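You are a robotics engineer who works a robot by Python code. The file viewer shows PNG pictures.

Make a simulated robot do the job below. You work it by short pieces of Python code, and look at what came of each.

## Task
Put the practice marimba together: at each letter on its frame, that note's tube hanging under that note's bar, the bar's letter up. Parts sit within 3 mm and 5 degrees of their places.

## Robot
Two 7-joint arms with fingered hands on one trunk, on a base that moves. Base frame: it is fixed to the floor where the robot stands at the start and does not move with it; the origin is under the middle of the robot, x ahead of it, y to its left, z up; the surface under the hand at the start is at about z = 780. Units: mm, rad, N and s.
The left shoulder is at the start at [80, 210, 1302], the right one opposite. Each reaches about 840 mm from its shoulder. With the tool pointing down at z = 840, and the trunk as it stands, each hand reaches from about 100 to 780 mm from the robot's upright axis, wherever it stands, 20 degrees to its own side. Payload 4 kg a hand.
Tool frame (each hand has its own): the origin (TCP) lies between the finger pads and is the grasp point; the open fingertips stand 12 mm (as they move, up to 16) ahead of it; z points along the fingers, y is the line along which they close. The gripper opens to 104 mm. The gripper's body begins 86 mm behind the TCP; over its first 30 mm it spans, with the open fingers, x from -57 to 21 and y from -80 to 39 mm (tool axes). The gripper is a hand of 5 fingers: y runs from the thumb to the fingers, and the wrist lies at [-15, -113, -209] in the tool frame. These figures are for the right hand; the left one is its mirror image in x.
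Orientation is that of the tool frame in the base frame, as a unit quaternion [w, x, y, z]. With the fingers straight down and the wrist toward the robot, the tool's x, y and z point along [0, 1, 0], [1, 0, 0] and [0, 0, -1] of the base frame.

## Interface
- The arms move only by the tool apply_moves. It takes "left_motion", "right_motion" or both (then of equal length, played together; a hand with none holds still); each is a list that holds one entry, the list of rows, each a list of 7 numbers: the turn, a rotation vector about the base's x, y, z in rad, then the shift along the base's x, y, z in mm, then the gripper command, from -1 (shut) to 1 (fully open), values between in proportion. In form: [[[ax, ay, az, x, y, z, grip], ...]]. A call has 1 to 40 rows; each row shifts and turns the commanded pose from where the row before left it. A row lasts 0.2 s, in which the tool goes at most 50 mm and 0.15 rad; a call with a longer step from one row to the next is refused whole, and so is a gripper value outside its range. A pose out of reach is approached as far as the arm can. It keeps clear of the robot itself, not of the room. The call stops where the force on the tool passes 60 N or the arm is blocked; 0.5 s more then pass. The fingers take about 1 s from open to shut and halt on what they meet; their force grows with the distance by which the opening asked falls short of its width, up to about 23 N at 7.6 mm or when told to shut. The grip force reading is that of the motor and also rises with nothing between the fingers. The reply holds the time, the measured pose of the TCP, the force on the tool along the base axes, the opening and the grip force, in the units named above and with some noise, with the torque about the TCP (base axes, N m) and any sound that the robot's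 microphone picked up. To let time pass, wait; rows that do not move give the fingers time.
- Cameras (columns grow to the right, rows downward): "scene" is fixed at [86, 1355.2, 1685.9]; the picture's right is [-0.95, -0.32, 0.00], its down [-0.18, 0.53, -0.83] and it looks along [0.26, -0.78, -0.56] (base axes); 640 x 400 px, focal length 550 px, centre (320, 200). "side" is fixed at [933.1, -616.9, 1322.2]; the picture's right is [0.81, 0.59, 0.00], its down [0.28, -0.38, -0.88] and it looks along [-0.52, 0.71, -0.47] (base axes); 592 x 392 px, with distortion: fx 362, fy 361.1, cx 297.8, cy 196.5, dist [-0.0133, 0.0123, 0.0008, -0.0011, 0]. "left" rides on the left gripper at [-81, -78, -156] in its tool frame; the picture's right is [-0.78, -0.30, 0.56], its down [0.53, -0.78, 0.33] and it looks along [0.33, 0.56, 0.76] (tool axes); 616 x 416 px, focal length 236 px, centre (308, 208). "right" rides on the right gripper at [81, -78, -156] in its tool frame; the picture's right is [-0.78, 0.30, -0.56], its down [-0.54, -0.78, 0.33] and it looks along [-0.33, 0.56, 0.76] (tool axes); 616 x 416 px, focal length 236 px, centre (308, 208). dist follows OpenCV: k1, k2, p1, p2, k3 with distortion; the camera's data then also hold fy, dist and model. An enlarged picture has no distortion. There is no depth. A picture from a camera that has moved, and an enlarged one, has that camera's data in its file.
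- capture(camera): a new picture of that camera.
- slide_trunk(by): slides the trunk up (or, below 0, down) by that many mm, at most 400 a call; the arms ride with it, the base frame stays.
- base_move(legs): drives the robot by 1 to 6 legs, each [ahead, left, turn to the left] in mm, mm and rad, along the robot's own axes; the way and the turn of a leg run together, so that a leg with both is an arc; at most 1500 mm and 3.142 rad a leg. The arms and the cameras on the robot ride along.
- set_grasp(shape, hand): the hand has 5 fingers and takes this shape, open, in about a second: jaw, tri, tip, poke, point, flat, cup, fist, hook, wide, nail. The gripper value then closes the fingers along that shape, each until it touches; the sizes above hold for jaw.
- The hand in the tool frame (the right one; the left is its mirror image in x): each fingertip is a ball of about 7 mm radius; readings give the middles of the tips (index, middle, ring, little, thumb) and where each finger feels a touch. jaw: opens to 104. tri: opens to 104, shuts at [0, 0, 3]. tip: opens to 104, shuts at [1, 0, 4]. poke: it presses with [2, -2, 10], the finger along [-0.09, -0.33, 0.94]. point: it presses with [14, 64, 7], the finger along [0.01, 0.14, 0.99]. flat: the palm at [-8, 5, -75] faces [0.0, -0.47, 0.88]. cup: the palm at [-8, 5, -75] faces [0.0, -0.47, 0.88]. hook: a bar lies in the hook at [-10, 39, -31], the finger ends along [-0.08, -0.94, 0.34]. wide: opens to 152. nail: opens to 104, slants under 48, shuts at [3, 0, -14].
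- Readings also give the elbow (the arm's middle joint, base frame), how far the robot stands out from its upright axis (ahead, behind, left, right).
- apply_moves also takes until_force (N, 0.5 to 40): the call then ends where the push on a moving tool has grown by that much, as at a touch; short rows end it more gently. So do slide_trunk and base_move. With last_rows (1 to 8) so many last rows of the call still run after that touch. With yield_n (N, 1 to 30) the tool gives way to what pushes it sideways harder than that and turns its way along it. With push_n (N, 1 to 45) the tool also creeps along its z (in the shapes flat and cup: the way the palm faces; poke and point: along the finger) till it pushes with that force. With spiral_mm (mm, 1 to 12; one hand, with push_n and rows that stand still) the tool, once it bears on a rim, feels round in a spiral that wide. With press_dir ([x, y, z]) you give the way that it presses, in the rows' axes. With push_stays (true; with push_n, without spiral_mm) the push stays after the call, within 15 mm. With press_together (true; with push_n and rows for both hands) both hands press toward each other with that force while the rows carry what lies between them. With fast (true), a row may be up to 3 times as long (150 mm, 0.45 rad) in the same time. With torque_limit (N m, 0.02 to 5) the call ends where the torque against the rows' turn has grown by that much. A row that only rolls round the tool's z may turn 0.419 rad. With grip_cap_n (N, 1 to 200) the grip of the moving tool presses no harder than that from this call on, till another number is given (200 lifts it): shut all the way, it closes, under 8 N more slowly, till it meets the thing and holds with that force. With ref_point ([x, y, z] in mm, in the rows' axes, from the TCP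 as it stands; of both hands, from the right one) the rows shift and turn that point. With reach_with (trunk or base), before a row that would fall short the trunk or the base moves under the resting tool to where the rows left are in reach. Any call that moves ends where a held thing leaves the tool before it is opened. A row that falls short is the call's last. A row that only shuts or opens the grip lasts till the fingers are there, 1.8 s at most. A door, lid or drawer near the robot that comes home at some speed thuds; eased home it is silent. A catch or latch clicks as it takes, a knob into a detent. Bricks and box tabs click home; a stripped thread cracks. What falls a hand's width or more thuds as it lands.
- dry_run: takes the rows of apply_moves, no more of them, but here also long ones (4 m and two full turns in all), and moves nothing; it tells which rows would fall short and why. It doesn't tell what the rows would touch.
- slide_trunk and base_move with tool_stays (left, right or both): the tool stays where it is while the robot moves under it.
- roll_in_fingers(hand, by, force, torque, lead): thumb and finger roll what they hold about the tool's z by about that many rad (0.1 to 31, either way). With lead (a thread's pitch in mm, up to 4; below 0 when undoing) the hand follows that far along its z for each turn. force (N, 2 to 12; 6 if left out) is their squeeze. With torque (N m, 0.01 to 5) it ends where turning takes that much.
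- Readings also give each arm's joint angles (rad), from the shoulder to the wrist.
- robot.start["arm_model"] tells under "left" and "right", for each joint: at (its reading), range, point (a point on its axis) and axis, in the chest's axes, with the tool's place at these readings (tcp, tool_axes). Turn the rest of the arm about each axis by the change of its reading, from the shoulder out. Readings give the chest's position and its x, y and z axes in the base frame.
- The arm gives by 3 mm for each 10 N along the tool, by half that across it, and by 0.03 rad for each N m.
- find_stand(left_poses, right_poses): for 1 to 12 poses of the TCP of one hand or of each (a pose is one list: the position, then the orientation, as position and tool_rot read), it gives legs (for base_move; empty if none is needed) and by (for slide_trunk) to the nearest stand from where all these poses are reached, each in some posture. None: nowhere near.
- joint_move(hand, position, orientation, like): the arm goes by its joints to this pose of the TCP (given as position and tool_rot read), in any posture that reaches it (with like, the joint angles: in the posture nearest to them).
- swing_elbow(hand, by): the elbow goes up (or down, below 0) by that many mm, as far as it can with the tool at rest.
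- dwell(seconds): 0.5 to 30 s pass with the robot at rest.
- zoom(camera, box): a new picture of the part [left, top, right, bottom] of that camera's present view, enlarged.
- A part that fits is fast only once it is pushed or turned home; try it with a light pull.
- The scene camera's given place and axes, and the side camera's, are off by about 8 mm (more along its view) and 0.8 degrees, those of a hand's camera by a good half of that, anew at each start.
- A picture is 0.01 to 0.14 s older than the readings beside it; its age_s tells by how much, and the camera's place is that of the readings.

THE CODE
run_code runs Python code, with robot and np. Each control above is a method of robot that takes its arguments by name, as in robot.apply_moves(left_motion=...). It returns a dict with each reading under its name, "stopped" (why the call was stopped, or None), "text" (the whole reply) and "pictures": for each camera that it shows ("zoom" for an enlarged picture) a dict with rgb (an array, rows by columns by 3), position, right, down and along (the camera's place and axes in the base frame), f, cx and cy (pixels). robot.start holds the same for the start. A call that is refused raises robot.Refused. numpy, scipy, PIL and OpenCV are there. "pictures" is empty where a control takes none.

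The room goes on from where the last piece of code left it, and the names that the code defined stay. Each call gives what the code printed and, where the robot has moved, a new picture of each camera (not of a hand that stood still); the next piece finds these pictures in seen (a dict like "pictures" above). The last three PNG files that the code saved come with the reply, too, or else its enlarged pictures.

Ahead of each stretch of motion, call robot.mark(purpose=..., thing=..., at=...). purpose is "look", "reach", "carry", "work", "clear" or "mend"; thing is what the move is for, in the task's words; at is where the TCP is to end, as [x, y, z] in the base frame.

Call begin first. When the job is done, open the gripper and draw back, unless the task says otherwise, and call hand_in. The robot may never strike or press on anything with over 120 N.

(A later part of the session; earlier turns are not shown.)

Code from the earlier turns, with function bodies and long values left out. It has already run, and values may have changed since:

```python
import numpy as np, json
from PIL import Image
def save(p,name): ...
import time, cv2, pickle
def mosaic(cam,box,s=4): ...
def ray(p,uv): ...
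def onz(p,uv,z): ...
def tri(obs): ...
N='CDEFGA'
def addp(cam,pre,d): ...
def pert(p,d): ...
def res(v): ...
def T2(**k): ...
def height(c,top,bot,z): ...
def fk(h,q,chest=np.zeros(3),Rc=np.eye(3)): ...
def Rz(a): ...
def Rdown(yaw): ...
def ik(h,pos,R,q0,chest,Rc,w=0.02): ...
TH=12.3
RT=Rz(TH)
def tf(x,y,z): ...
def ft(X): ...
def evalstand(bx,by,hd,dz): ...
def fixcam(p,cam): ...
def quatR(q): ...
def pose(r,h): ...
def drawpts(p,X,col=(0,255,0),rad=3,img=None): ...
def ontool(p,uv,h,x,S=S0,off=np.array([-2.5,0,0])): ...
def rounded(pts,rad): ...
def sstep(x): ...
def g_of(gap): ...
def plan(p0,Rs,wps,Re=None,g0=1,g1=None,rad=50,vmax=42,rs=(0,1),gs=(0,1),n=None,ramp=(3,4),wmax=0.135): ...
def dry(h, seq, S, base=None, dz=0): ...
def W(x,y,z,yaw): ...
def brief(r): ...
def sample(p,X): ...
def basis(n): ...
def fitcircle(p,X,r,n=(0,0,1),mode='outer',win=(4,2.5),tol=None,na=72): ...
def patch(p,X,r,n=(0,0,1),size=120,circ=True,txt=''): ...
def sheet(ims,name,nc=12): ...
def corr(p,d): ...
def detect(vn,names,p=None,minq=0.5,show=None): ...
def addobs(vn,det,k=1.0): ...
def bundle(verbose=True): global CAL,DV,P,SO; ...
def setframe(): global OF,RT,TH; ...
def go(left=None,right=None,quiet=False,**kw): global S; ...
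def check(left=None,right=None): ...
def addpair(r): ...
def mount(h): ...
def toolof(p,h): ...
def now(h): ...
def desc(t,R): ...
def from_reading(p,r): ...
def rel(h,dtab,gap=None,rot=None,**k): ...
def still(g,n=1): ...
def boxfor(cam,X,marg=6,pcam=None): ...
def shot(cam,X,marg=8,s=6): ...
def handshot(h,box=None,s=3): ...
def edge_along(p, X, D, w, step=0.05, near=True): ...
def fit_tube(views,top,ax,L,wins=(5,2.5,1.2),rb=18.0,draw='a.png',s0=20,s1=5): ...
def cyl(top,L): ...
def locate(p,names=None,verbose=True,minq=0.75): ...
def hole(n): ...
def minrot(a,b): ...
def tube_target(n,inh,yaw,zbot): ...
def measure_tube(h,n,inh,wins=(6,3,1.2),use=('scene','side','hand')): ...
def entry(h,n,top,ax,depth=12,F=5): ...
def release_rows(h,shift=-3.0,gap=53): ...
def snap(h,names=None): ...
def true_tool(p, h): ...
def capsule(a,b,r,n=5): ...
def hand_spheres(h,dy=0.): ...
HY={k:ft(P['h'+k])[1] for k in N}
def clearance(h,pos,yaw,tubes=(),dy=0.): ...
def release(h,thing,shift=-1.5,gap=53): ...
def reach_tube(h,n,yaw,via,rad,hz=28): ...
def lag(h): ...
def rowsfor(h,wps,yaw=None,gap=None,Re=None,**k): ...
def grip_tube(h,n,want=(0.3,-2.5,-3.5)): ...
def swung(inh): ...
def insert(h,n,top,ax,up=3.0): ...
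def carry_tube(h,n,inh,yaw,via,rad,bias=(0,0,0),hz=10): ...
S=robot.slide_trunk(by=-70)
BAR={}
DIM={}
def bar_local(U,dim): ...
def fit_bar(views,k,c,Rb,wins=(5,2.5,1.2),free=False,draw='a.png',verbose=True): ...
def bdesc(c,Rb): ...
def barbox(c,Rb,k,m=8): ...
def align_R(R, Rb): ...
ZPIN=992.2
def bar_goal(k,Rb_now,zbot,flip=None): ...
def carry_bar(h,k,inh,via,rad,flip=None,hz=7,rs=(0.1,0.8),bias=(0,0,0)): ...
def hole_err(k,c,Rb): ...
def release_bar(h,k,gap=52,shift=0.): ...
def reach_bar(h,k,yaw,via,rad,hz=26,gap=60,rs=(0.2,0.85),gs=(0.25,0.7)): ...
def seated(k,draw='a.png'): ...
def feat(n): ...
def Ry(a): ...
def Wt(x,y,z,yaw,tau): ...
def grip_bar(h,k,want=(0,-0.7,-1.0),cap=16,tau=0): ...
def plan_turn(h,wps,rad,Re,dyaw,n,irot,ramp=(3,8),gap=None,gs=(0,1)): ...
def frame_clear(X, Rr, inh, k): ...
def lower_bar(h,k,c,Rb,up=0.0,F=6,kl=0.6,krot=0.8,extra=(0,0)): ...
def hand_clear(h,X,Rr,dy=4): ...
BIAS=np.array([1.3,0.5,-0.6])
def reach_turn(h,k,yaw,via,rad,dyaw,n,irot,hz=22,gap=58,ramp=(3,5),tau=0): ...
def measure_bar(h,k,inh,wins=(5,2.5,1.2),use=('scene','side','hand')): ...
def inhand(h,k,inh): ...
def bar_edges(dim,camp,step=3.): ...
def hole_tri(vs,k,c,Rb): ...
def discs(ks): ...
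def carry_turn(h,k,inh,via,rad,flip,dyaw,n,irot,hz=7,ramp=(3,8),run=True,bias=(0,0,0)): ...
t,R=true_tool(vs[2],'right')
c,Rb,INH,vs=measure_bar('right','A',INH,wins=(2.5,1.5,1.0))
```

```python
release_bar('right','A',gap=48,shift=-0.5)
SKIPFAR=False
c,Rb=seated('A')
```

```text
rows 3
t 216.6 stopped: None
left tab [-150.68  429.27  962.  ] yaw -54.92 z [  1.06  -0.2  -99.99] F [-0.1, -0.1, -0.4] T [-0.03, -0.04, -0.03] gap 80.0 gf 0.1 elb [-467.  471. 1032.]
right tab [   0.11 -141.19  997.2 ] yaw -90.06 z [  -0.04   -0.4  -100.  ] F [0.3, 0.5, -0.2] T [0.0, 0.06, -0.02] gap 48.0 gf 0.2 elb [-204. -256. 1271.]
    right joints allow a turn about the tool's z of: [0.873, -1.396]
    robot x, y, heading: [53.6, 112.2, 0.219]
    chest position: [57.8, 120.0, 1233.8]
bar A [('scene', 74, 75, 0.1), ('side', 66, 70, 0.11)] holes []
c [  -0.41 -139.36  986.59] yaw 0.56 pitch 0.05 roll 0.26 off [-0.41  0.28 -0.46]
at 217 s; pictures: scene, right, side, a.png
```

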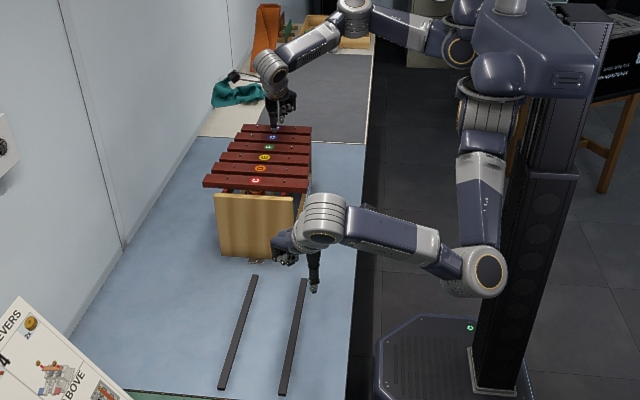

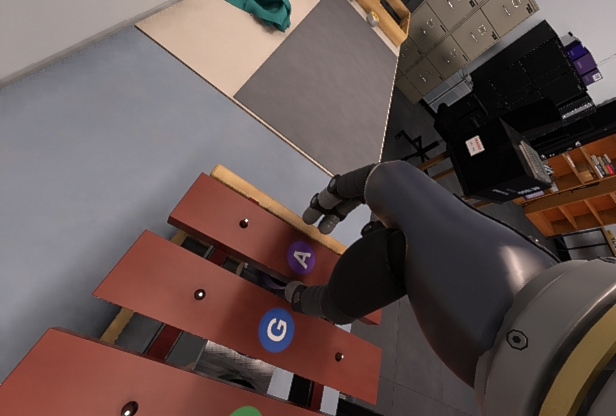

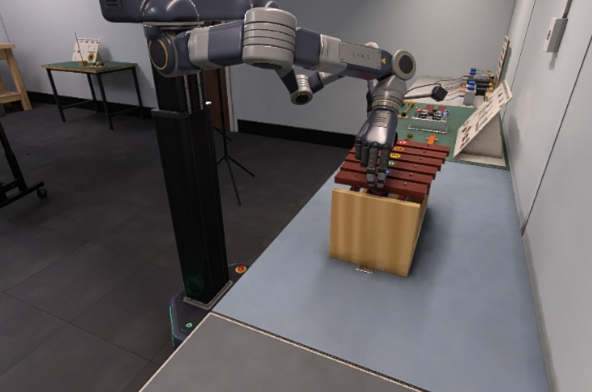

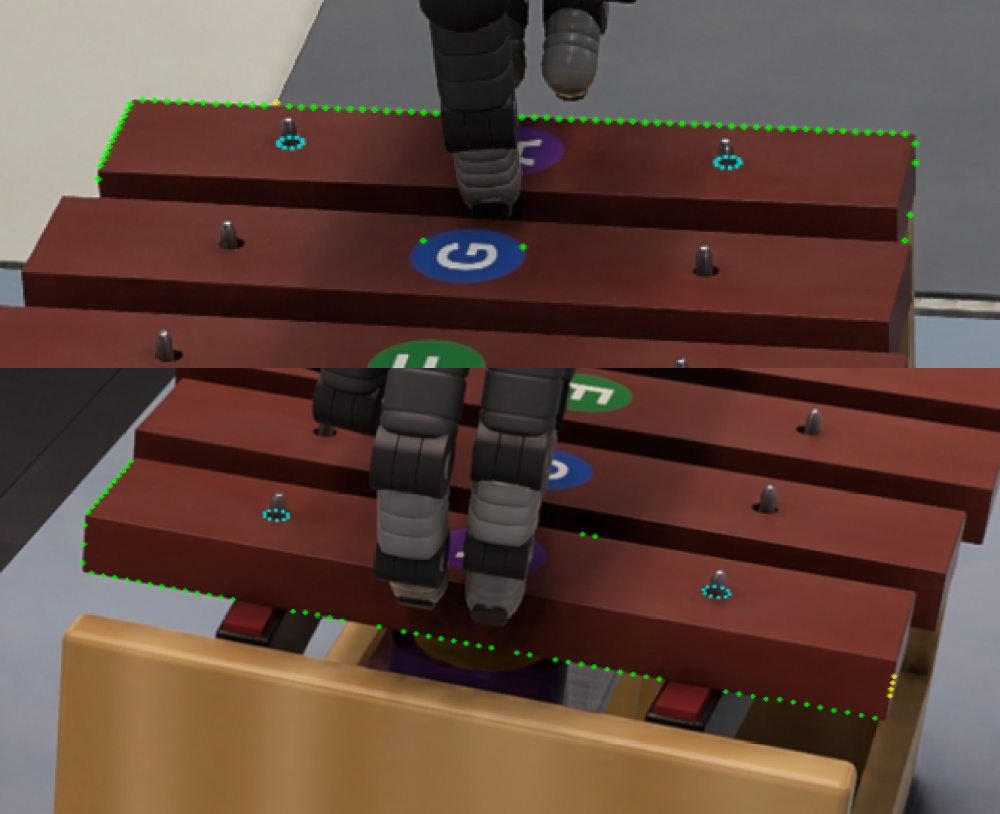

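```python
OBST=list(N); s0=ft(pose(S,'right')[0])
rows,X,Rr=plan_turn('right',[(s0[0],s0[1],1050),(-200,-290,1030)],[35],Rdown(TH-10),80,15,(2,15),(3,4),gap=104,gs=(0.2,0.9))
cl=hand_clear('right',X,Rr,dy=25); print(cl); check(right=rows)
robot.mark(purpose='clear',thing='bar A',at=tf(-200,-290,1030).round().tolist()); go(right=rows)
sc,sd=discs(N)
for k in N: seated(k,None)
save(sc,'z0.png')
fr=mosaic('right',[0,0,330,330],3); save(fr,'z1.png')
al=mosaic('scene',[170,105,380,400],3); save(al,'z2.png')
```

```text
[ -8.  -4.   8.  29.  43.  42.  40.  44.  54.  75.  99. 105. 111. 115. 117. 118.]
rows 15
t 220.5 stopped: None
left tab [-150.21  429.07  963.  ] yaw -54.92 z [  1.06  -0.2  -99.99] F [0.3, 0.9, -0.2] T [0.0, 0.01, 0.02] gap 80.0 gf 0.1 elb [-466.  470. 1034.]
right tab [-201.22 -290.88 1029.8 ] yaw -10.19 z [  -0.06    0.44 -100.  ] F [-0.9, 0.2, 0.7] T [-0.01, 0.0, 0.01] gap 97.2 gf 0.0 elb [-557. -463. 1272.]
    right joints allow a turn about the tool's z of: [1.571, -3.316]
    robot x, y, heading: [53.6, 112.2, 0.219]
    chest position: [55.9, 116.6, 1232.2]
C [  0.18   0.94 987.12] [np.float64(1.0), np.float64(0.9)]
D [  0.28  -0.8  987.08] [np.float64(1.0), np.float64(0.92)]
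E [  0.41  -0.14 987.05] [np.float64(1.0), np.float64(0.97)]
F [ -0.99   0.08 987.02] [np.float64(1.0), np.float64(0.97)]
G [ -0.43  -0.08 986.97] [np.float64(1.0), np.float64(0.97)]
A [ -0.38   0.21 986.96] [np.float64(1.0), np.float64(1.0)]
bar C [('scene', 90, 91, 0.11), ('side', 101, 101, 0.12)] holes []
c [  0.14 140.73 986.81] yaw -0.03 pitch 0.02 roll -0.31 off [ 0.14  1.09 -0.24]
bar D [('scene', 23, 25, 0.17), ('side', 13, 15, 0.12)] holes []
c [ -0.62  83.99 981.92] yaw 0.49 pitch 3.30 roll 1.22 off [-0.62  0.21 -5.13]
bar E [('scene', 25, 27, 0.14), ('side', 20, 20, 0.12)] holes []
c [  0.3   28.11 986.65] yaw 0.32 pitch 0.08 roll 0.40 off [ 0.3   0.18 -0.4 ]
bar F [('scene', 20, 22, 0.12), ('side', 23, 25, 0.19)] holes []
c [ -1.26 -27.52 986.91] yaw 0.05 pitch 0.23 roll 0.55 off [-1.26  0.41 -0.14]
bar G [('scene', 23, 27, 0.18), ('side', 18, 21, 0.27)] holes []
c [ -0.97 -82.63 990.  ] yaw -0.02 pitch -1.10 roll 1.27 off [-0.97  1.15  2.95]
bar A [('scene', 79, 80, 0.09), ('side', 64, 68, 0.15)] holes []
c [  -0.4  -139.35  986.62] yaw 0.53 pitch 0.03 roll 0.28 off [-0.4   0.29 -0.43]
at 232 s; pictures: scene, right, side, z0.png, z1.png, z2.png
```

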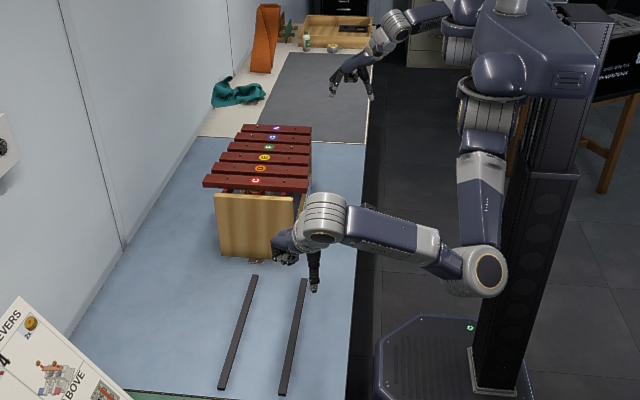

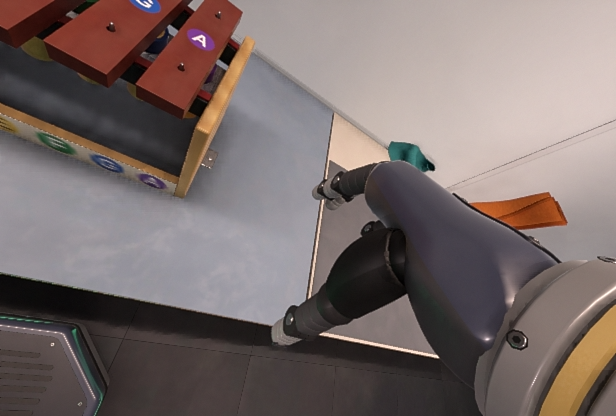

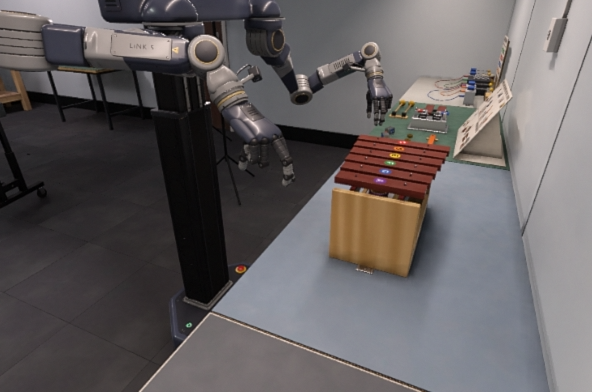

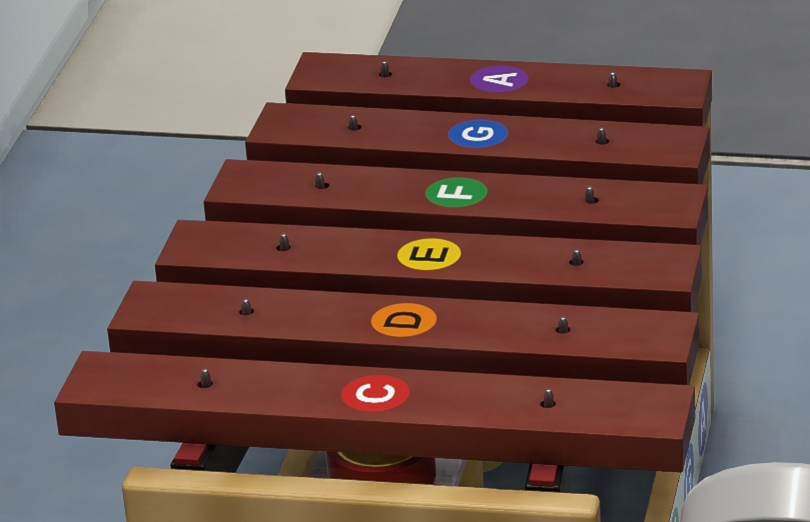

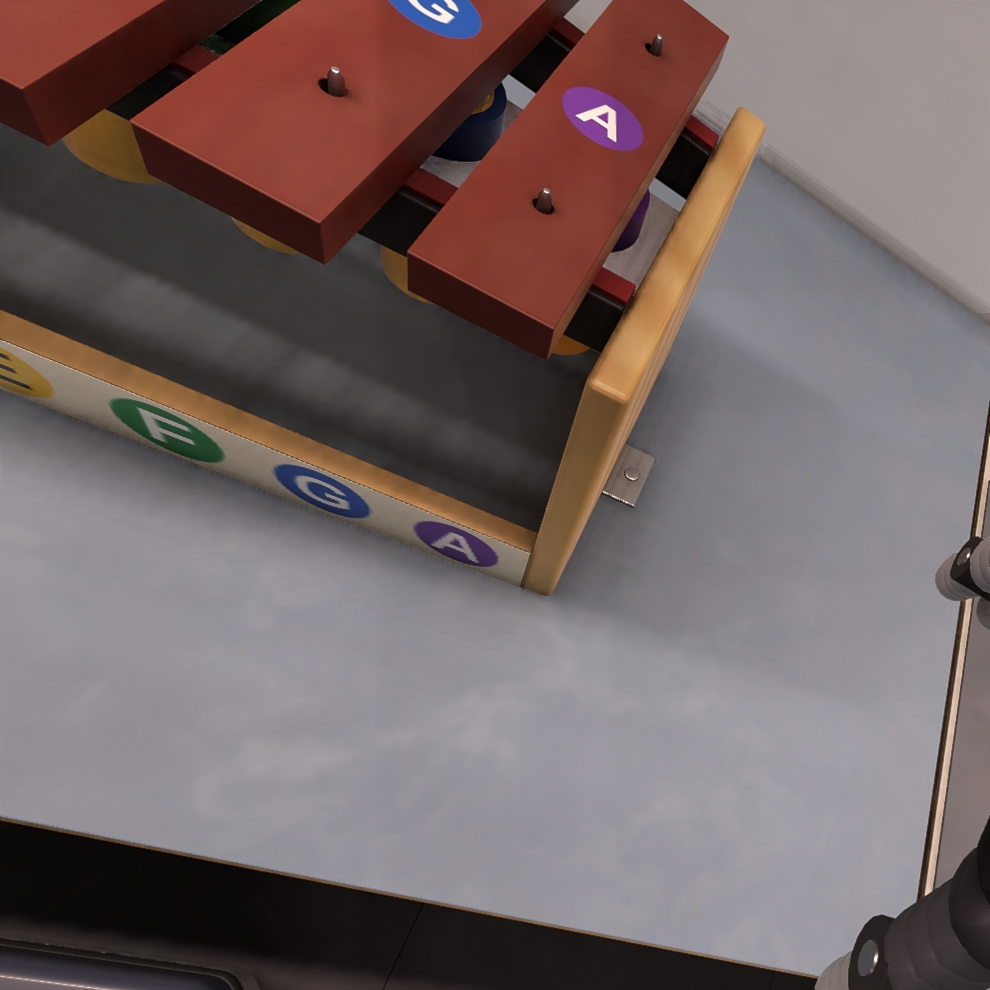

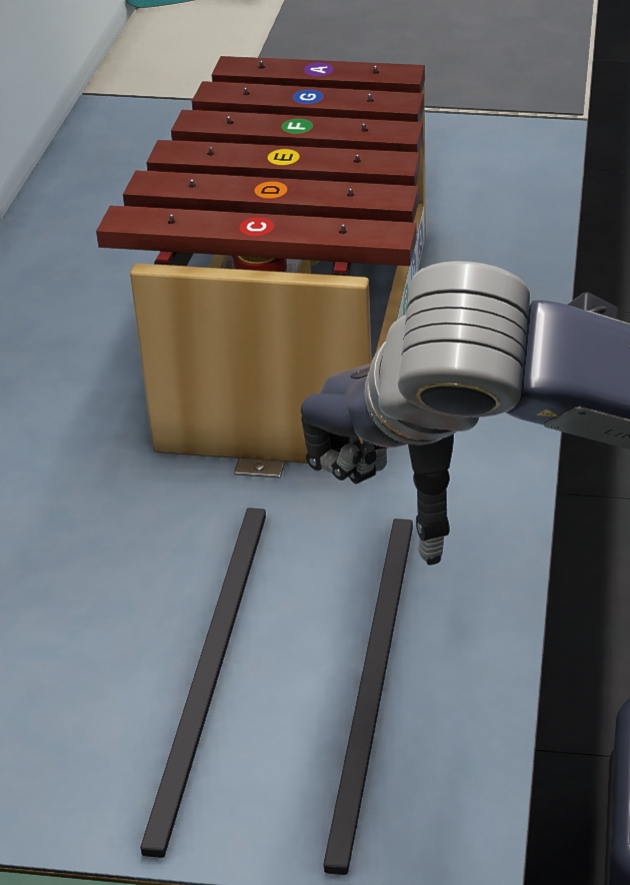

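```python
FRb=np.array([tf(x,y,z) for x in(-135,135) for y in(-170,170) for z in(960,995)])
for i,cam in enumerate(['scene','side']):
    p=shot(cam,FRb,3); q=dict(p); q['rgb']=cv2.resize(p['rgb'],None,fx=1.6,fy=1.6,interpolation=cv2.INTER_CUBIC); q['f']*=1.6;q['cx']*=1.6;q['cy']*=1.6
    im=q['rgb'].copy()
    for k in N:
        L=DIM[k][0]/2
        pts=[tf(x,HY[k]+y,986.65) for x in np.linspace(-L,L,25) for y in(-19.8,19.8)]+[tf(x,HY[k]+y,986.65) for x in(-L,L) for y in np.linspace(-19.8,19.8,6)]
        drawpts(q,np.array(pts),rad=1,img=im)
    Image.fromarray(im).save('z%d.png'%i)
lf=mosaic('left',[190,0,460,170],4); save(lf,'z2.png')
```

```text
at 236 s; pictures: z0.png, z1.png, z2.png
```

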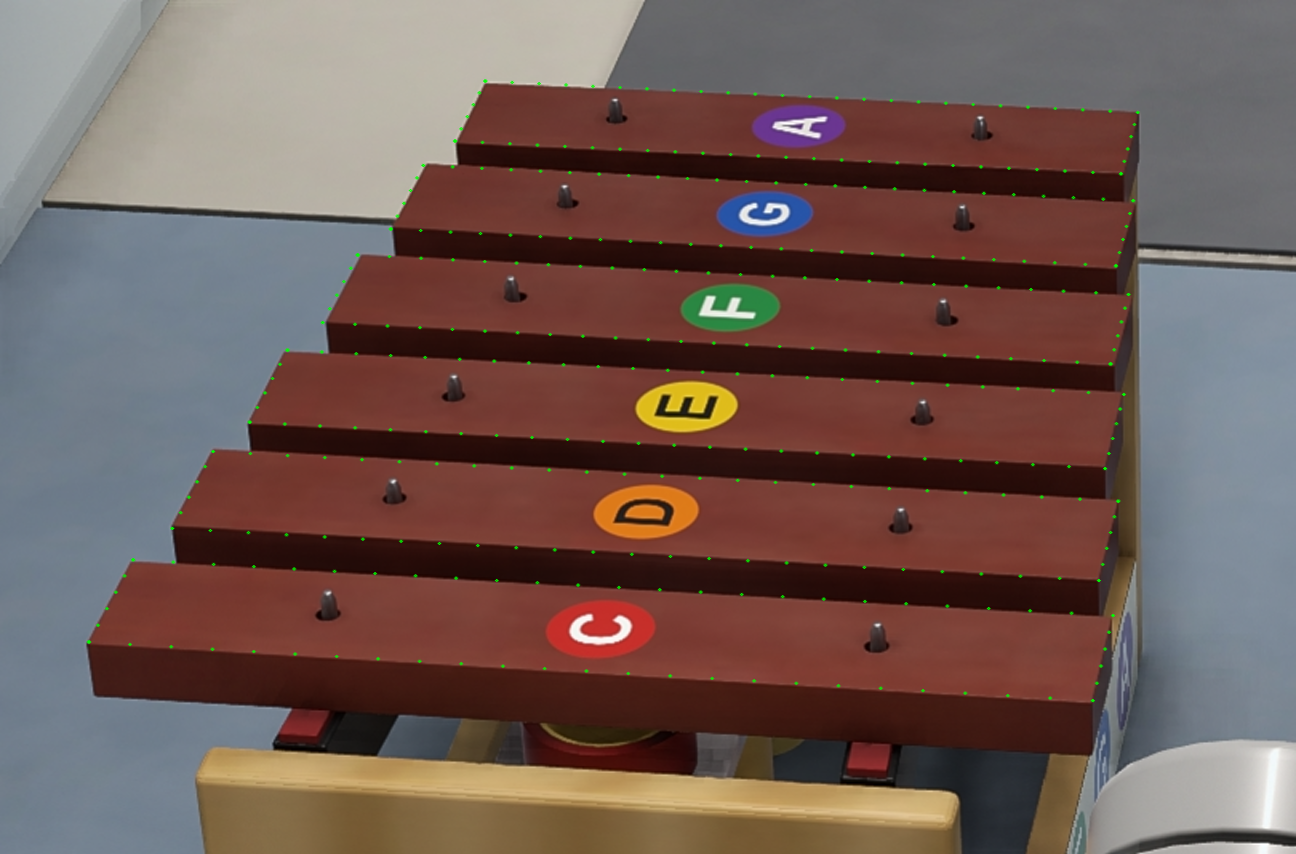

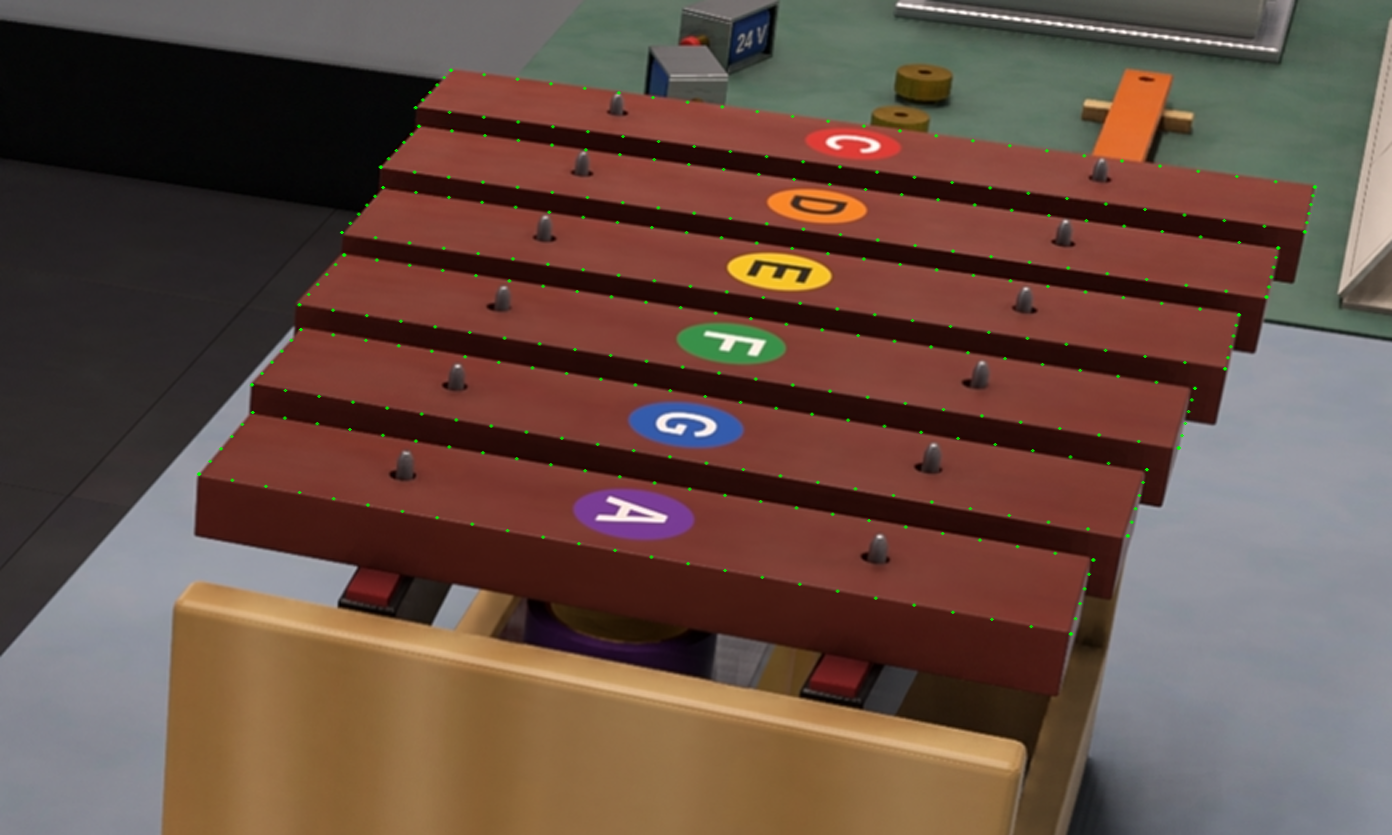

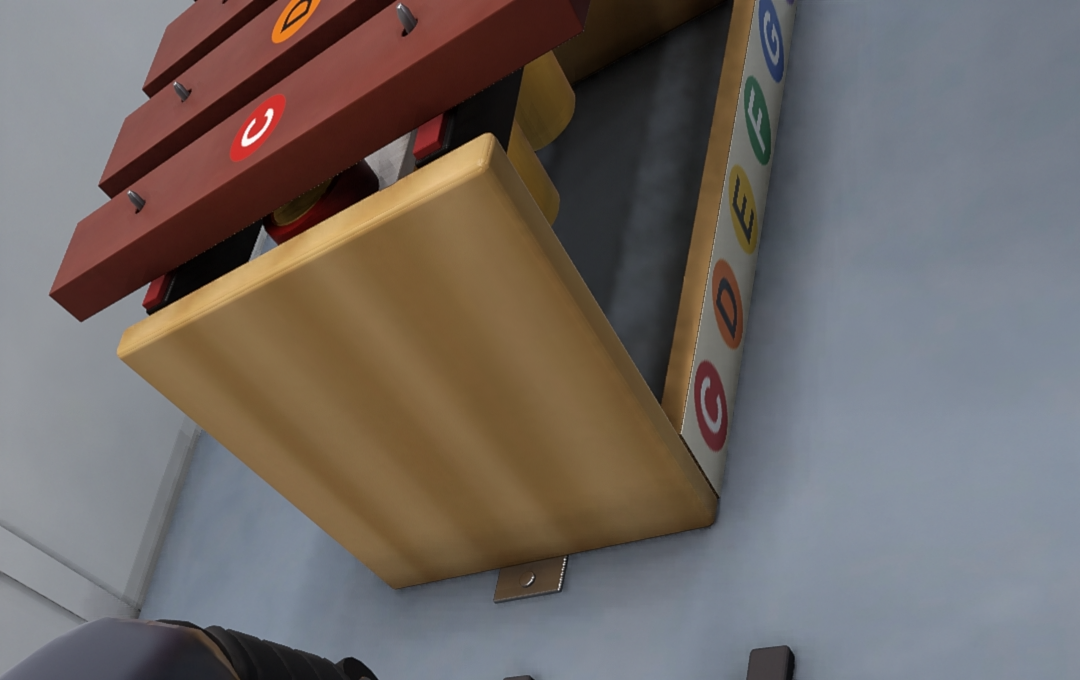

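Request:
hand_in()

```text
Handed in.
```

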